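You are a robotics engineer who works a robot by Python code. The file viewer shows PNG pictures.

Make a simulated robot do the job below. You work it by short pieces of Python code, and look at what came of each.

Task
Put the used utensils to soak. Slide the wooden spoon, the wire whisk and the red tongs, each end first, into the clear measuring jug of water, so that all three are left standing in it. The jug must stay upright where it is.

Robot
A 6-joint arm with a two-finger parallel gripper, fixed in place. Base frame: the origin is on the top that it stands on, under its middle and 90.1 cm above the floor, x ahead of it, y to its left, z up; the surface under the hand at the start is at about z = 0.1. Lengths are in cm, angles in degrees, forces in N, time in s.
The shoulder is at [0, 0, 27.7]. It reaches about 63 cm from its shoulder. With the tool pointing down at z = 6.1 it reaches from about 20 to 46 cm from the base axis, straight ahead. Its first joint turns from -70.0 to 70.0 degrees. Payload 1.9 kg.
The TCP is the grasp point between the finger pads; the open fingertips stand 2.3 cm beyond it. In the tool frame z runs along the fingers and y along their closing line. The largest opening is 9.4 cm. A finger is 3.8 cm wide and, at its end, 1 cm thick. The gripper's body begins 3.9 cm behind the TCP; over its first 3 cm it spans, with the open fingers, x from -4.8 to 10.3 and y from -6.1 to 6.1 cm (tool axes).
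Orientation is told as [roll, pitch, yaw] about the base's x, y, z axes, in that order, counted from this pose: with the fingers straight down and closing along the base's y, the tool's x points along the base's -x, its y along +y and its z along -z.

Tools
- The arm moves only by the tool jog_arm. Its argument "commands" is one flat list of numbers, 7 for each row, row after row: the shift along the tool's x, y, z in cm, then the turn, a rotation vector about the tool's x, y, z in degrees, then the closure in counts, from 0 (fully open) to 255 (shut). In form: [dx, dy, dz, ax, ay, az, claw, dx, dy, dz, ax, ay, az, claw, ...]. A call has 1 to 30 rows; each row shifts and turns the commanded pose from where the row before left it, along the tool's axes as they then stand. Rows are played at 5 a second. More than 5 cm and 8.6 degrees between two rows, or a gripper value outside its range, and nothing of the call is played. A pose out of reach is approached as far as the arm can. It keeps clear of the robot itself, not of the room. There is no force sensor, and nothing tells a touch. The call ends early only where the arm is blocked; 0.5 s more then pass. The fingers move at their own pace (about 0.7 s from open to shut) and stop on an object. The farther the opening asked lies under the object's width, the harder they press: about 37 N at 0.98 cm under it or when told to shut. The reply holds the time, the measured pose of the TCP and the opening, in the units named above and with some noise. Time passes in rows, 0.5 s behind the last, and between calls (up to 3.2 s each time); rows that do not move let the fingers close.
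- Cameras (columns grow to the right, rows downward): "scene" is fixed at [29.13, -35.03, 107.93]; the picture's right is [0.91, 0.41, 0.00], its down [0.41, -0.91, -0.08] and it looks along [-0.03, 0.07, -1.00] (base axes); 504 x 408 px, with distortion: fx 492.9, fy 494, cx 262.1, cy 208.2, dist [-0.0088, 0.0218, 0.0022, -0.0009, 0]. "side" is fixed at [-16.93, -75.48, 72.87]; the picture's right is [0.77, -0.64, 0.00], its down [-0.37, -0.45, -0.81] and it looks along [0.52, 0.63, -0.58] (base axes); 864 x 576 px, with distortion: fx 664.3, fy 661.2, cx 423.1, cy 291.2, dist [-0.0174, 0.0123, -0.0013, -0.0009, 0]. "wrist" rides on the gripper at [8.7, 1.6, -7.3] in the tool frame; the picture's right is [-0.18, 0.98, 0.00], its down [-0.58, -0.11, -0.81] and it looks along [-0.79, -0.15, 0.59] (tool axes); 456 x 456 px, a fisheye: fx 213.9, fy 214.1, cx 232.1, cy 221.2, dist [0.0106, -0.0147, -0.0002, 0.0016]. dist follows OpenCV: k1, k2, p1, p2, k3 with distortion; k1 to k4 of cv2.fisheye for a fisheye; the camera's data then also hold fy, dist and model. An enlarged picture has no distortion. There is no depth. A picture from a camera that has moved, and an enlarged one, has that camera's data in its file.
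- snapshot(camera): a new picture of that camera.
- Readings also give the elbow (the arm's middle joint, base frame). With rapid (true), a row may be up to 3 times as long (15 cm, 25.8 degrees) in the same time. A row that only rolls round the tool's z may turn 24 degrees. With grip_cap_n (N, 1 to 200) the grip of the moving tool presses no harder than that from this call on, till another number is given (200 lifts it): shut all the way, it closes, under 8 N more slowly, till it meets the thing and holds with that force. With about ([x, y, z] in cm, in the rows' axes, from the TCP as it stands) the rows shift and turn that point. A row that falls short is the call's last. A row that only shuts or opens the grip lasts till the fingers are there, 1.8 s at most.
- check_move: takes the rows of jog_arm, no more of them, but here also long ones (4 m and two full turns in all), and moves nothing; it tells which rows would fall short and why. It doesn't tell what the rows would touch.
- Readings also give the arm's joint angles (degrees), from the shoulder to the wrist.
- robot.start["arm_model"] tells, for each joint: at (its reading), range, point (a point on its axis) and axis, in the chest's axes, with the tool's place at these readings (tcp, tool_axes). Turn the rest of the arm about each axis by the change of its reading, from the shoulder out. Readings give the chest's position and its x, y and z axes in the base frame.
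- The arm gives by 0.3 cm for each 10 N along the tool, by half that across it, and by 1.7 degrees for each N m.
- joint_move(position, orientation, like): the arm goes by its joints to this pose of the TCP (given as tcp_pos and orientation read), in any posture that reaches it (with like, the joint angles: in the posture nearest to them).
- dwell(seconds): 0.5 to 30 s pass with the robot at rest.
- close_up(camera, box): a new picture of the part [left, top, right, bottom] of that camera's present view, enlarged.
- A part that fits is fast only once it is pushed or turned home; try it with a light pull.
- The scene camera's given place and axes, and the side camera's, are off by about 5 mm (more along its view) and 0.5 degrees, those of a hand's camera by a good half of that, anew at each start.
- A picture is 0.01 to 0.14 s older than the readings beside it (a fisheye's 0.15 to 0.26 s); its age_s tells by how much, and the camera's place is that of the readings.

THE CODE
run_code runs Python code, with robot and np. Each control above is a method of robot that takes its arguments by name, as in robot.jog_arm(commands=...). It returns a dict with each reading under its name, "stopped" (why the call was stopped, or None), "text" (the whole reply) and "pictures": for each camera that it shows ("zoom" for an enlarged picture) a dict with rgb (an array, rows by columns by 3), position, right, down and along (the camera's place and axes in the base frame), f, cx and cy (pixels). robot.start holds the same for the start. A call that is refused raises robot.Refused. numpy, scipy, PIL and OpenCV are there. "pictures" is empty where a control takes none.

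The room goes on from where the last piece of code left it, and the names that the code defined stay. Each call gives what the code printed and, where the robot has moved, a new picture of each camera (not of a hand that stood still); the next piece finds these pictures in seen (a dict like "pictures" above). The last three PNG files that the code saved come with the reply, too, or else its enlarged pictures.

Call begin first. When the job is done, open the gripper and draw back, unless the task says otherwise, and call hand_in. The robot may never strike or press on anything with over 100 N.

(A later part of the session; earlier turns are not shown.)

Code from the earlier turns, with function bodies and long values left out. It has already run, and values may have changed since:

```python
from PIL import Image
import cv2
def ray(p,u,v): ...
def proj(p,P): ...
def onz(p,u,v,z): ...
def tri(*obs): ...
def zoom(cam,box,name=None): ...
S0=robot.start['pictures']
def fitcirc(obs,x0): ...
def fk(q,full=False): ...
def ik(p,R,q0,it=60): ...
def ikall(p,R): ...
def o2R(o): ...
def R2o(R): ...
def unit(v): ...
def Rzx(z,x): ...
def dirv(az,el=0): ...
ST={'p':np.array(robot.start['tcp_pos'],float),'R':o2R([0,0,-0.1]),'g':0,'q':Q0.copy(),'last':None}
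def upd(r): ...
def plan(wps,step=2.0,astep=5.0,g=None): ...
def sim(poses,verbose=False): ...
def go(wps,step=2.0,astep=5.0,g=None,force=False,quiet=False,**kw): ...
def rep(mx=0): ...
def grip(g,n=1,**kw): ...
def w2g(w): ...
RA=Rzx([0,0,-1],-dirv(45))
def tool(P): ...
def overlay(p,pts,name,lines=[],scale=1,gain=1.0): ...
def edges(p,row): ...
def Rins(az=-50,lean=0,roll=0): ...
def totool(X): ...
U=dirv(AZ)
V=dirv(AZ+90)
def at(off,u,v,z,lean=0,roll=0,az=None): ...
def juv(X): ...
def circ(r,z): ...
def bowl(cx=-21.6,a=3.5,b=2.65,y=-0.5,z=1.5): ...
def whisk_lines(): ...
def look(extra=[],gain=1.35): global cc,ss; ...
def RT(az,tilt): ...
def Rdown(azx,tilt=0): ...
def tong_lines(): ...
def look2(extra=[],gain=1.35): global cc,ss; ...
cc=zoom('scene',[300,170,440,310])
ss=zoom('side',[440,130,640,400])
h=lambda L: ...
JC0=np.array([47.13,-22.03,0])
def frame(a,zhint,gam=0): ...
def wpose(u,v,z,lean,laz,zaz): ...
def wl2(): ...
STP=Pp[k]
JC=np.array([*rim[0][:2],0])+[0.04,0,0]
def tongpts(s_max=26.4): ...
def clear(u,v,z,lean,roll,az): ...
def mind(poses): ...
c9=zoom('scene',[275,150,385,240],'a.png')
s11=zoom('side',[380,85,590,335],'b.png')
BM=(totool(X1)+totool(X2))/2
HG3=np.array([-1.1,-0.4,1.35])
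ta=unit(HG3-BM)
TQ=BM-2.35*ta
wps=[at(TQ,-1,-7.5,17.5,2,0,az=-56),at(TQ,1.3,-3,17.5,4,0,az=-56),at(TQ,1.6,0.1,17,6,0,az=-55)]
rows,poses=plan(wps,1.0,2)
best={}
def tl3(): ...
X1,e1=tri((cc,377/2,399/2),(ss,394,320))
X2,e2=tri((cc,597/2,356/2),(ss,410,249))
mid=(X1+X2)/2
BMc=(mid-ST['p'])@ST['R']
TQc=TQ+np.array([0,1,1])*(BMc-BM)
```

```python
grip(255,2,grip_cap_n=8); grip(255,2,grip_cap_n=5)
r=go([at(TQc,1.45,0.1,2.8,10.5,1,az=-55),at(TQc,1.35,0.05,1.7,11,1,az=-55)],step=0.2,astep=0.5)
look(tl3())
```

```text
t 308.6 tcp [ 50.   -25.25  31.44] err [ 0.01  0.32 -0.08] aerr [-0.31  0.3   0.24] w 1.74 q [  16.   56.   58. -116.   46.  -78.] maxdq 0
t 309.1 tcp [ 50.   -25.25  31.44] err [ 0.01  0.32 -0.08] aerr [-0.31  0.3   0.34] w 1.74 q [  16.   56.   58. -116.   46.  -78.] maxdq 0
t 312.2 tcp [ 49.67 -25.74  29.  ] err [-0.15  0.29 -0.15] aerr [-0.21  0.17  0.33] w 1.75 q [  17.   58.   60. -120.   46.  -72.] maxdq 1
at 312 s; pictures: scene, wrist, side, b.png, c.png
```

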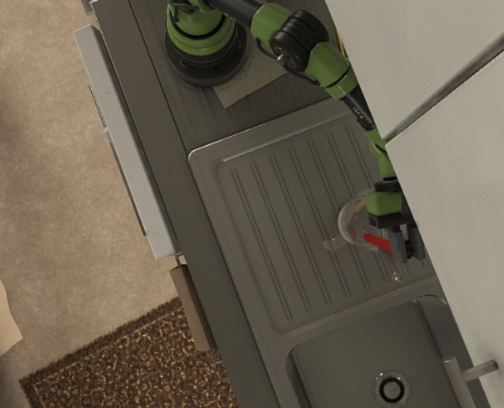

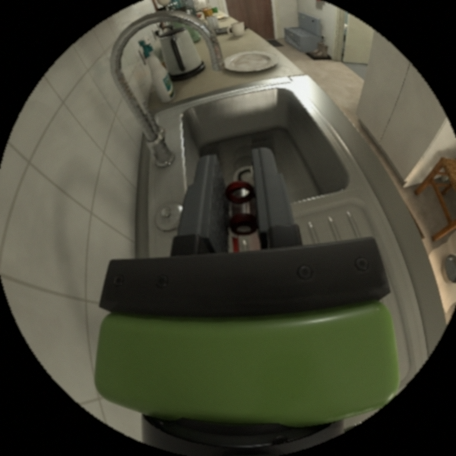

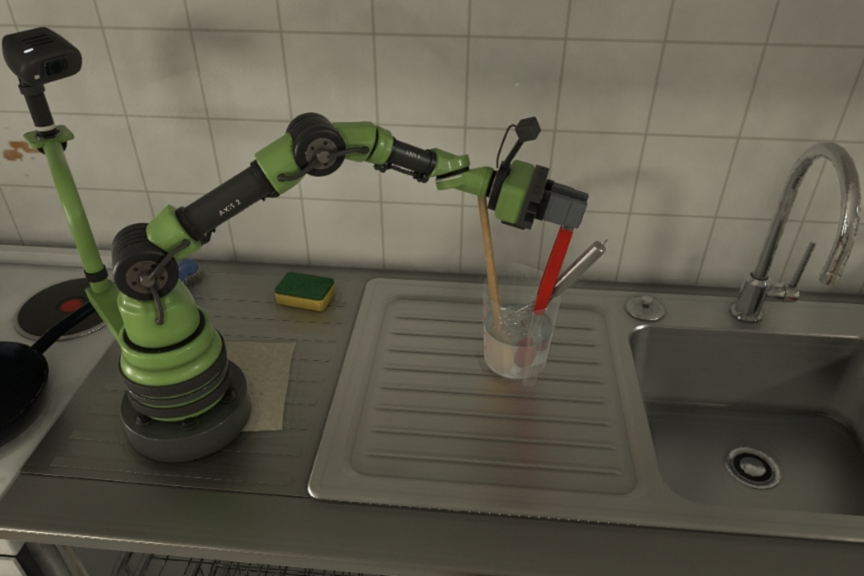

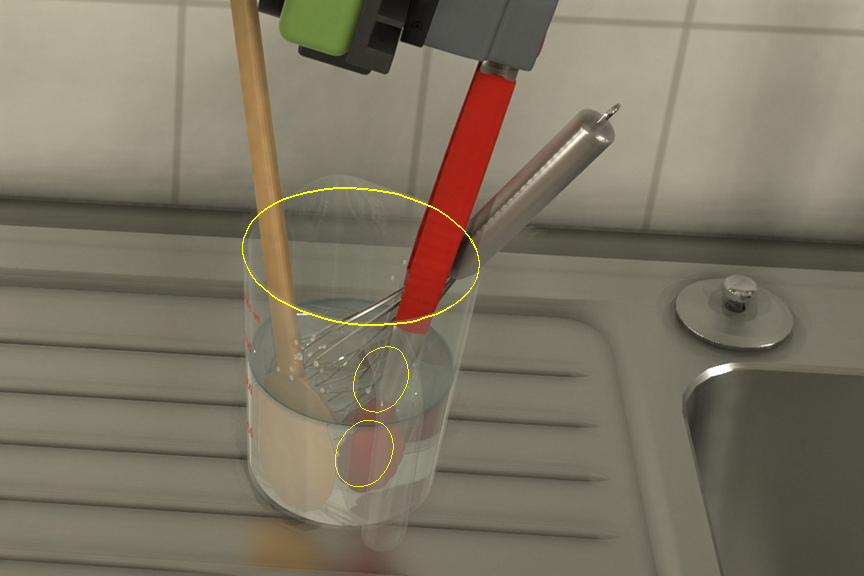

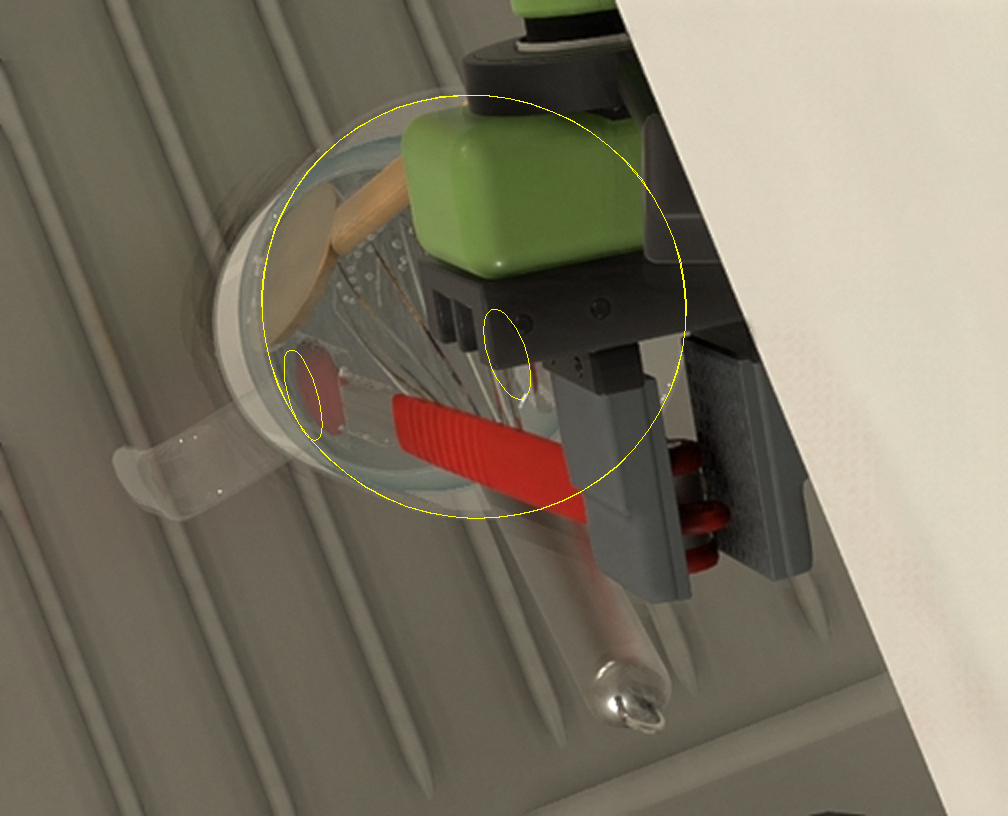

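```python
r=go([at(TQc,1.3,0.0,1.0,12,0.5,az=-55),at(TQc,1.3,0.0,0.65,12.8,0.3,az=-55)],step=0.15,astep=0.4)
grip(255,2,grip_cap_n=3)
look([circ(5.93,14.1)])
w_a=zoom('wrist',[190,130,290,260],'a.png')
```

```text
t 314.5 tcp [ 49.9  -26.63  28.04] err [-0.07  0.29  0.09] aerr [-0.65  0.34  0.57] w 1.75 q [  18.   60.   58. -117.   43.  -73.] maxdq 2
t 315.0 tcp [ 49.9  -26.64  28.02] err [-0.07  0.28  0.07] aerr [-0.56  0.39  0.47] w 1.75 q [  18.   60.   58. -117.   43.  -73.] maxdq 0
at 315 s; pictures: scene, wrist, side, b.png, c.png, a.png
```

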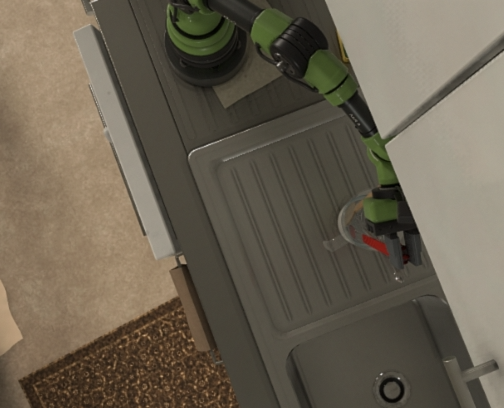

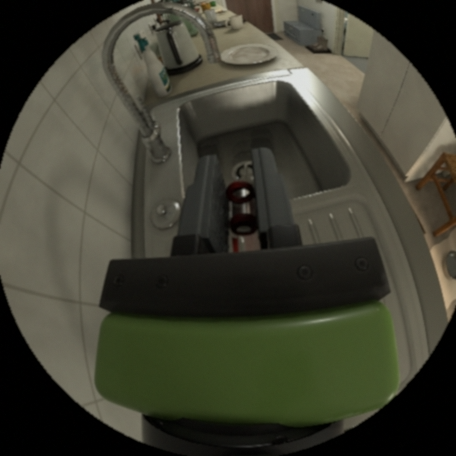

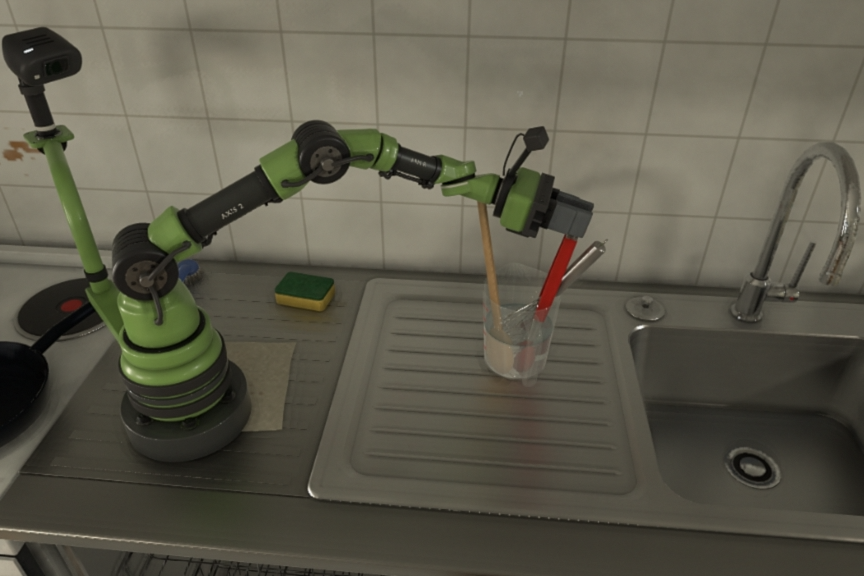

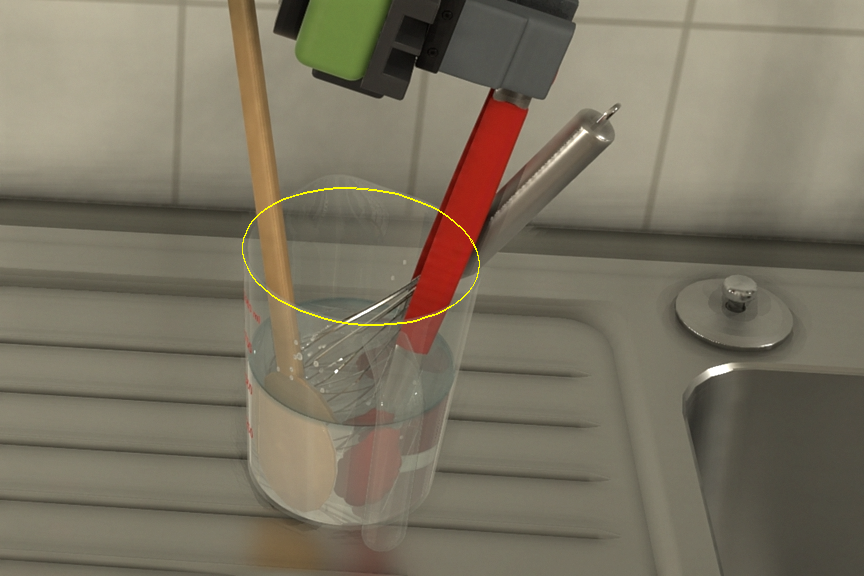

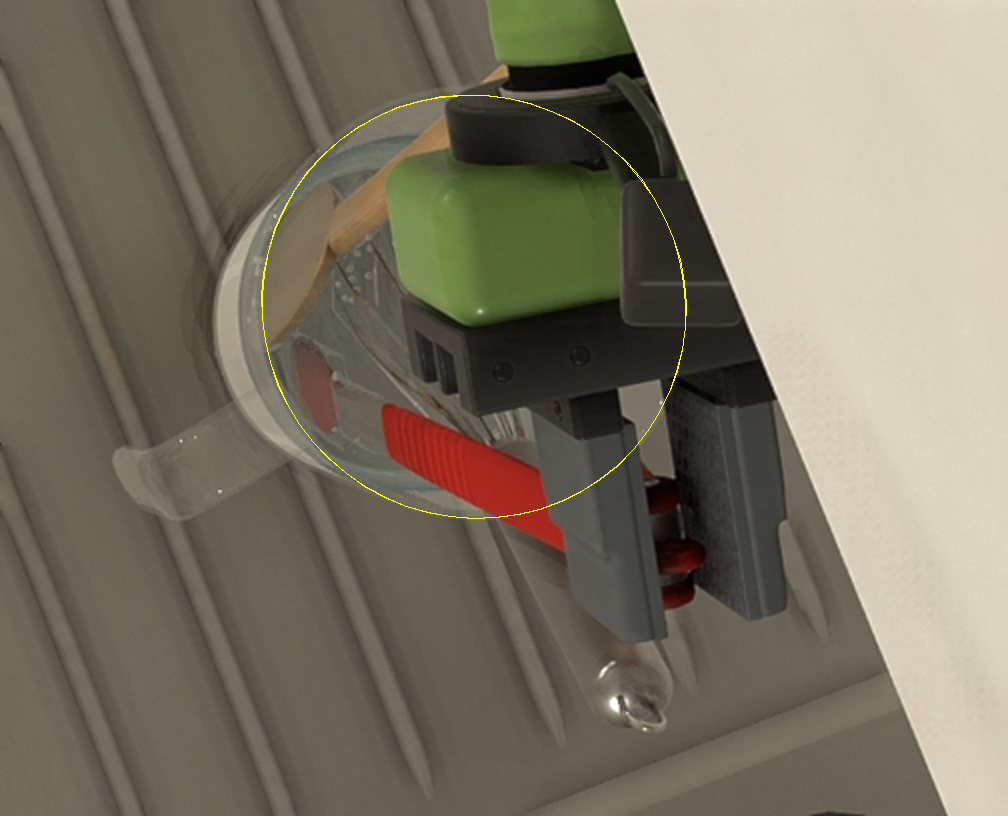

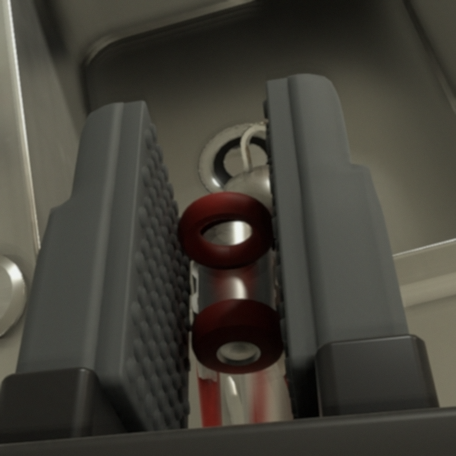

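```python
r=go([at(TQc,1.3,0.0,0.4,13.2,0.3,az=-55)],step=0.1,astep=0.3)
grip(255,2,grip_cap_n=1.5)
grip(w2g(2.2),4)
r=robot.dwell(seconds=2); upd(r); rep()
look2([circ(5.93,14.1)])
```

```text
t 316.1 tcp [ 50.01 -26.93  27.7 ] err [-0.07  0.15  0.03] aerr [-0.49  0.31  0.46] w 1.75 q [  18.   60.   56. -116.   42.  -75.] maxdq 2
t 316.5 tcp [ 50.01 -26.94  27.69] err [-0.07  0.14  0.02] aerr [-0.49  0.31  0.46] w 1.75 q [  18.   60.   56. -116.   42.  -75.] maxdq 0
t 317.7 tcp [ 50.02 -26.84  27.58] err [-0.06  0.24 -0.09] aerr [-0.43  0.39  0.37] w 2.21 q [  18.   60.   56. -116.   43.  -74.] maxdq 0
t 319.7 tcp [ 50.02 -26.84  27.59] err [-0.06  0.24 -0.08] aerr [-0.43  0.39  0.37] w 2.21 q [  18.   60.   56. -116.   43.  -74.] maxdq 0
at 320 s; pictures: scene, wrist, side, b.png, c.png
```

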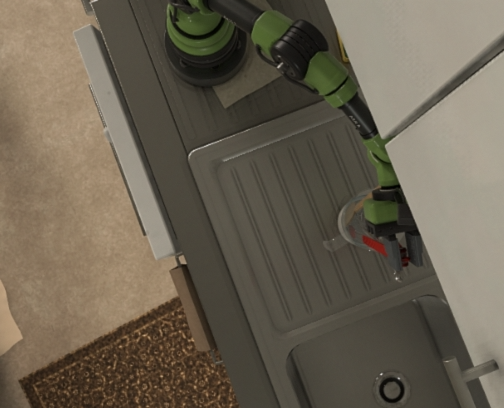

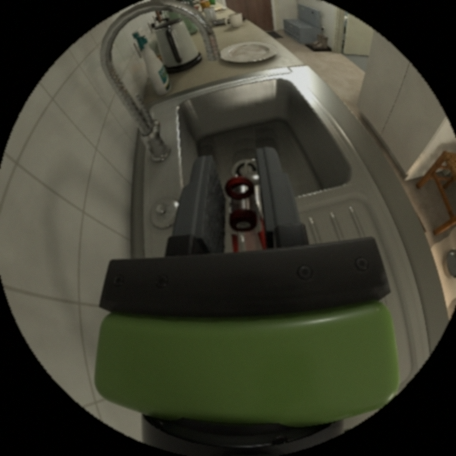

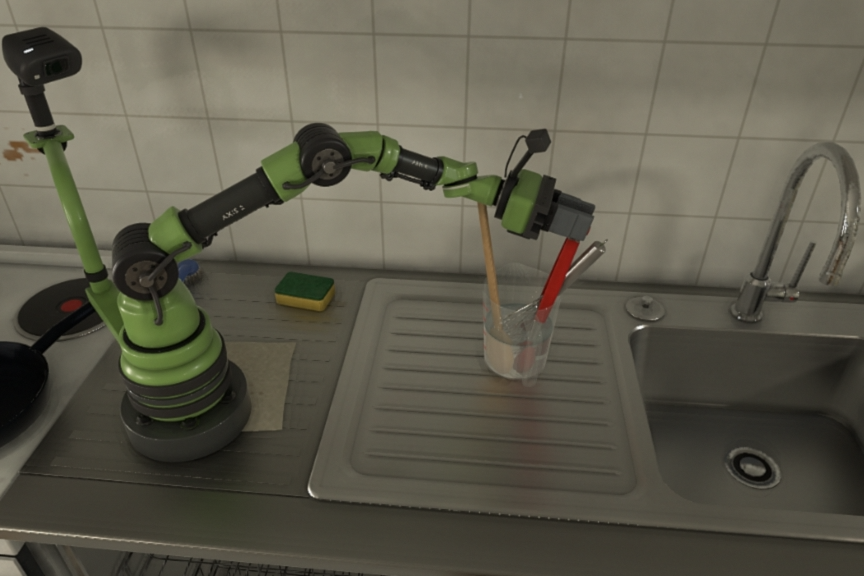

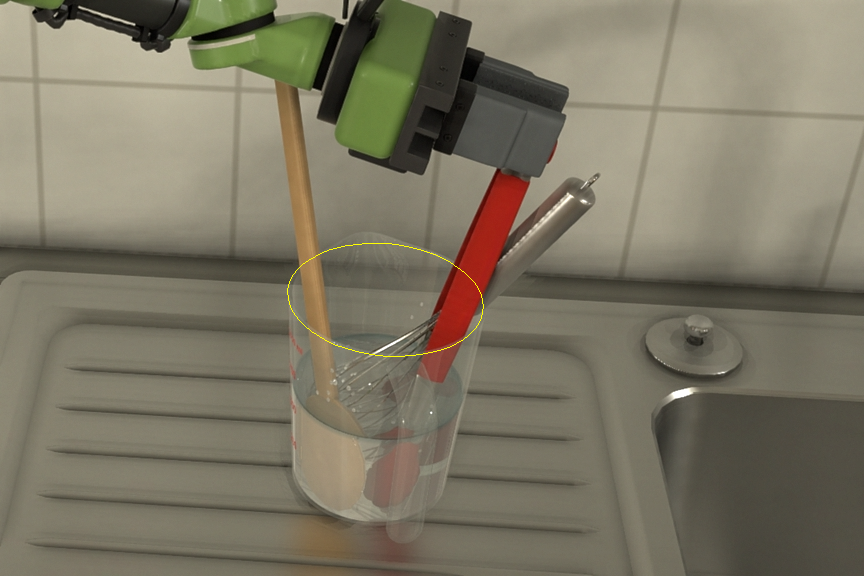

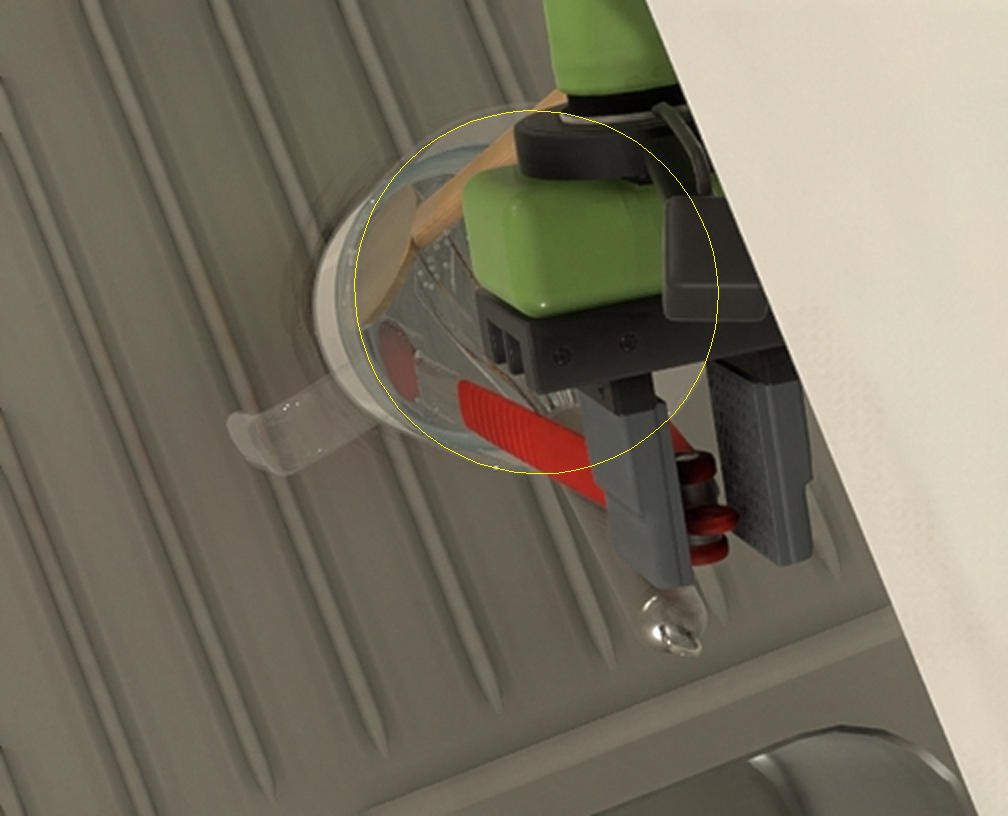

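```python
grip(w2g(3.2),3,grip_cap_n=6); grip(w2g(5.0),3,grip_cap_n=20)
p0=ST['p'].copy();Rc=ST['R'].copy()
r=go([(p0+[0,0,5]-0.5*U,Rc),(p0+[0,0,10]-2*U-1*V,Rins(-55,9))],step=0.6,astep=1)
r=go([([33,-24,40],Rins(-56,8))],step=1.5,astep=3)
r=go([([24,-21,33],RA)],step=2,astep=5,g=0)
cA=zoom('scene',[310,155,440,305]); sA=zoom('side',[440,170,640,400])
r=robot.dwell(seconds=15); upd(r); rep()
cc=zoom('scene',[310,155,440,305]); ss=zoom('side',[440,170,640,400])
print('change over 15 s',np.abs(cc['rgb'].astype(float)-cA['rgb']).mean(),np.abs(ss['rgb'].astype(float)-sA['rgb']).mean())
overlay(sA,[],'a.png',gain=1.35); overlay(ss,[],'b.png',gain=1.35); overlay(cc,[],'c.png',gain=1.35,scale=2)
```

```text
t 320.7 tcp [ 50.02 -26.84  27.59] err [-0.06  0.24 -0.08] aerr [-0.43  0.39  0.37] w 3.19 q [  18.   60.   56. -116.   43.  -74.] maxdq 0
t 321.7 tcp [ 50.02 -26.84  27.59] err [-0.06  0.24 -0.08] aerr [-0.43  0.39  0.37] w 5.0 q [  18.   60.   56. -116.   43.  -74.] maxdq 0
t 325.9 tcp [ 48.01 -25.74  37.58] err [-0.05  0.38 -0.09] aerr [-0.37  0.49  0.55] w 5.0 q [  18.   46.   60. -108.   43.  -86.] maxdq 3
t 328.6 tcp [ 32.97 -23.65  40.09] err [-0.03  0.35  0.09] aerr [-0.49  0.64  0.66] w 5.0 q [  23.   12.  114. -139.   48.  -54.] maxdq 6
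t 333.4 tcp [ 23.97 -20.86  33.08] err [-0.03  0.14  0.08] aerr [-0.35  0.35  0.3 ] w 9.4 q [  41.   21.   80.  -29.   95. -115.] maxdq 10
t 348.4 tcp [ 23.97 -20.87  33.08] err [-0.03  0.13  0.08] aerr [-0.35  0.35  0.3 ] w 9.4 q [  41.   21.   80.  -29.   96. -115.] maxdq 0
change over 15 s 1.0631224712107066 0.8758680555555556
at 348 s; pictures: scene, wrist, side, a.png, b.png, c.png
```

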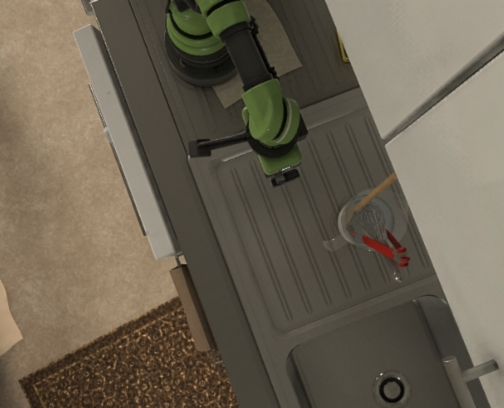

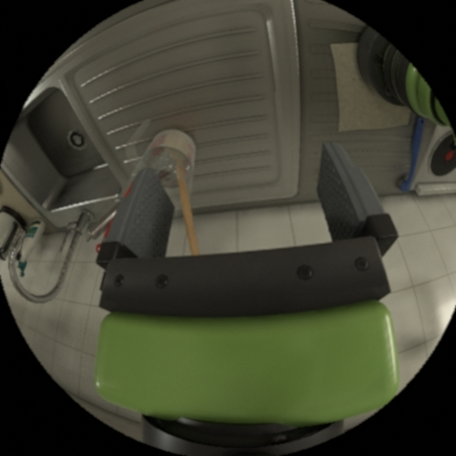

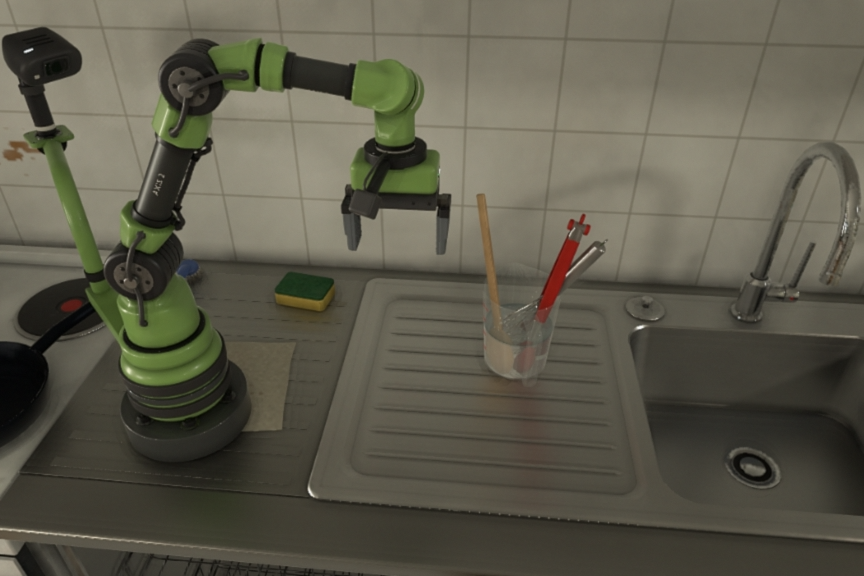

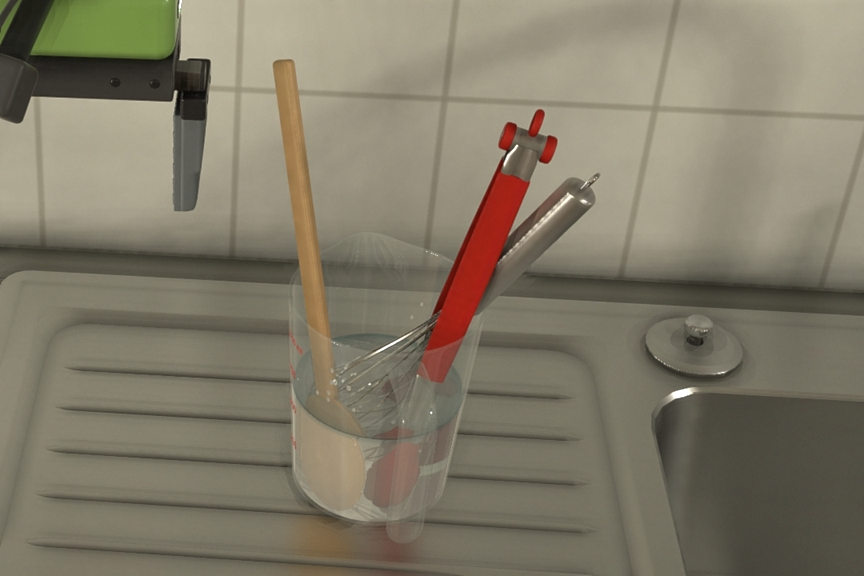

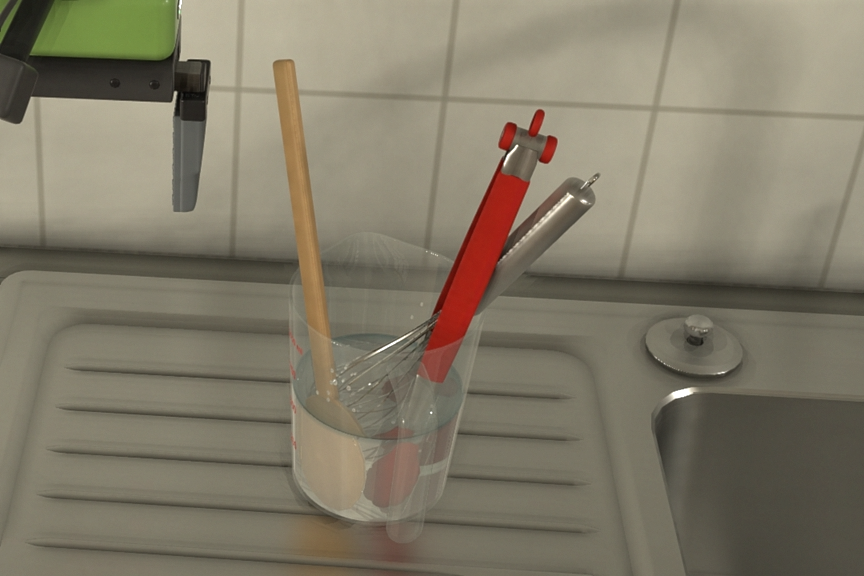

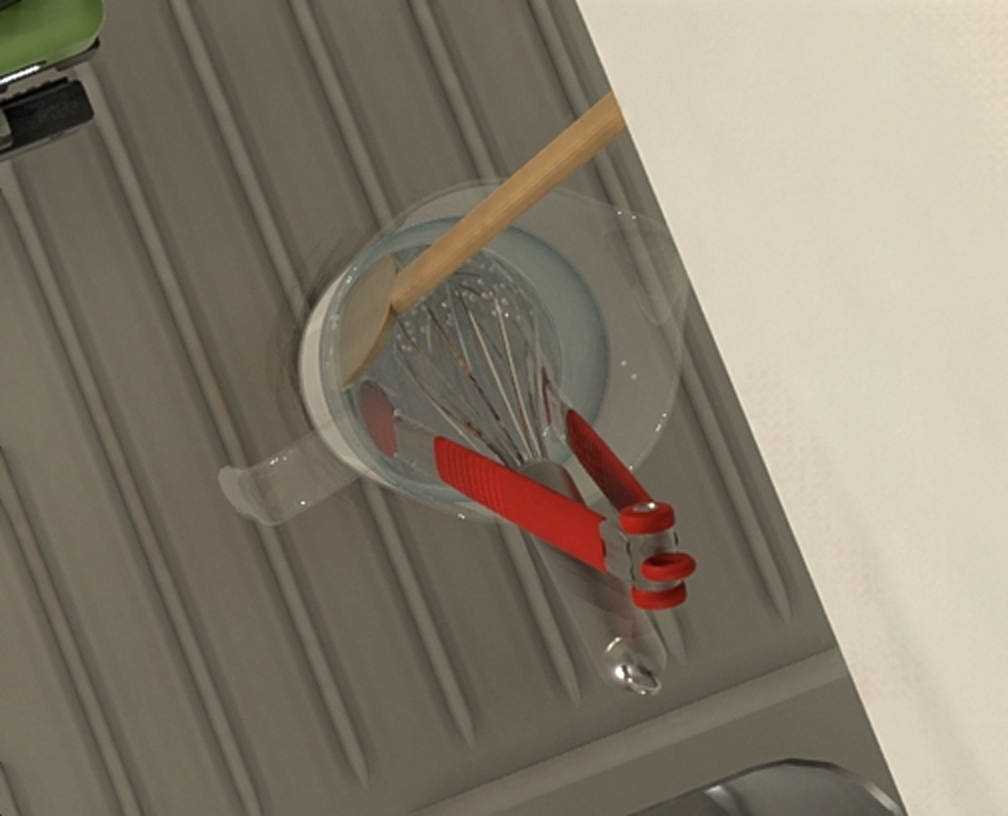

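```python
A3,e=tri((cc,316,333),(ss,581,193)); B3,e2=tri((cc,271,237),(ss,462,308)); d3=unit(A3-B3); print('whisk top',juv(A3),'lean',np.degrees(np.arccos(d3[2])),'tip',juv(A3-27.4*d3))
H3,e=tri((cc,327,277),(ss,528,142)); print('tongs hinge',juv(H3),e)
j1=zoom('scene',[310,175,420,265]); j2=zoom('side',[450,255,610,395])
overlay(j2,[],'a.png',lines=[circ(5.93,14.16),circ(5.04,0.15)],gain=1.5)
dB=zoom('side',[330,240,690,560]); overlay(dB,[],'b.png',gain=1.4)
now=robot.snapshot(camera='side')['pictures']['side']['rgb'].astype(float); df=np.abs(cv2.GaussianBlur(now,(5,5),0)-cv2.GaussianBlur(S0['side']['rgb'].astype(float),(5,5),0)).max(2)
Image.fromarray(np.clip(df*6,0,255).astype(np.uint8)).save('c.png')
print('jug shift',np.linalg.norm(JC-JC0))
```

```text
whisk top [10.33 -0.95 23.55] lean 31.29278242855463 tip [-3.64  1.78  0.14]
tongs hinge [ 7.   -0.01 25.9 ] [0.03, 0.03]
jug shift 0.5964786913491442
at 348 s; pictures: a.png, b.png, c.png
```

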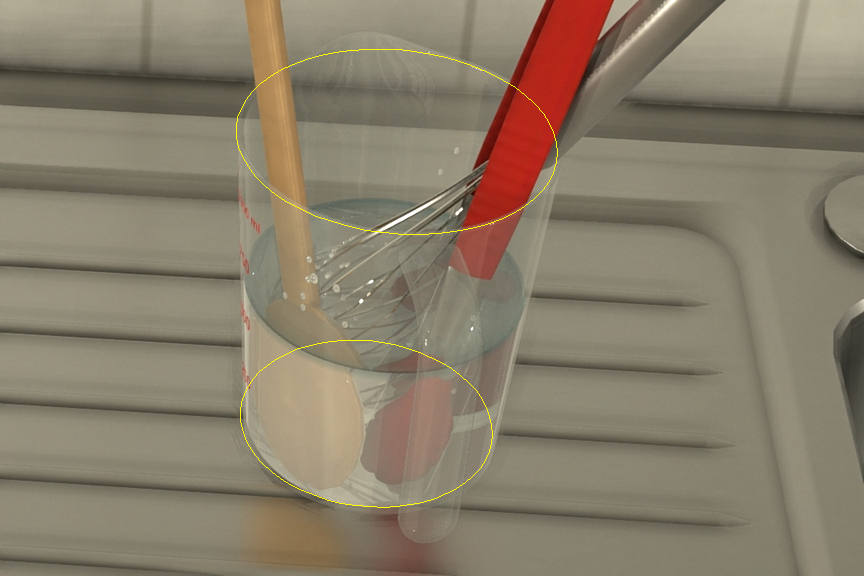

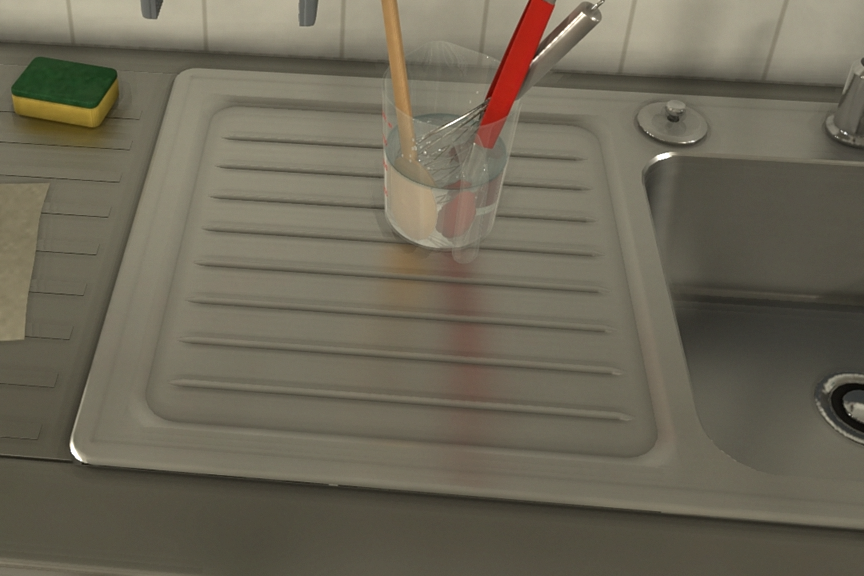

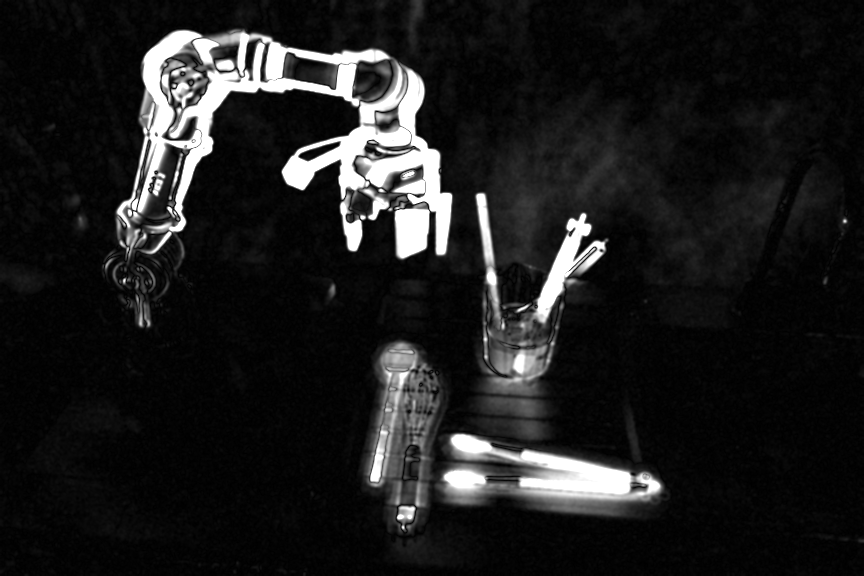

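Request:
hand_in()

```text
Handed in.
```

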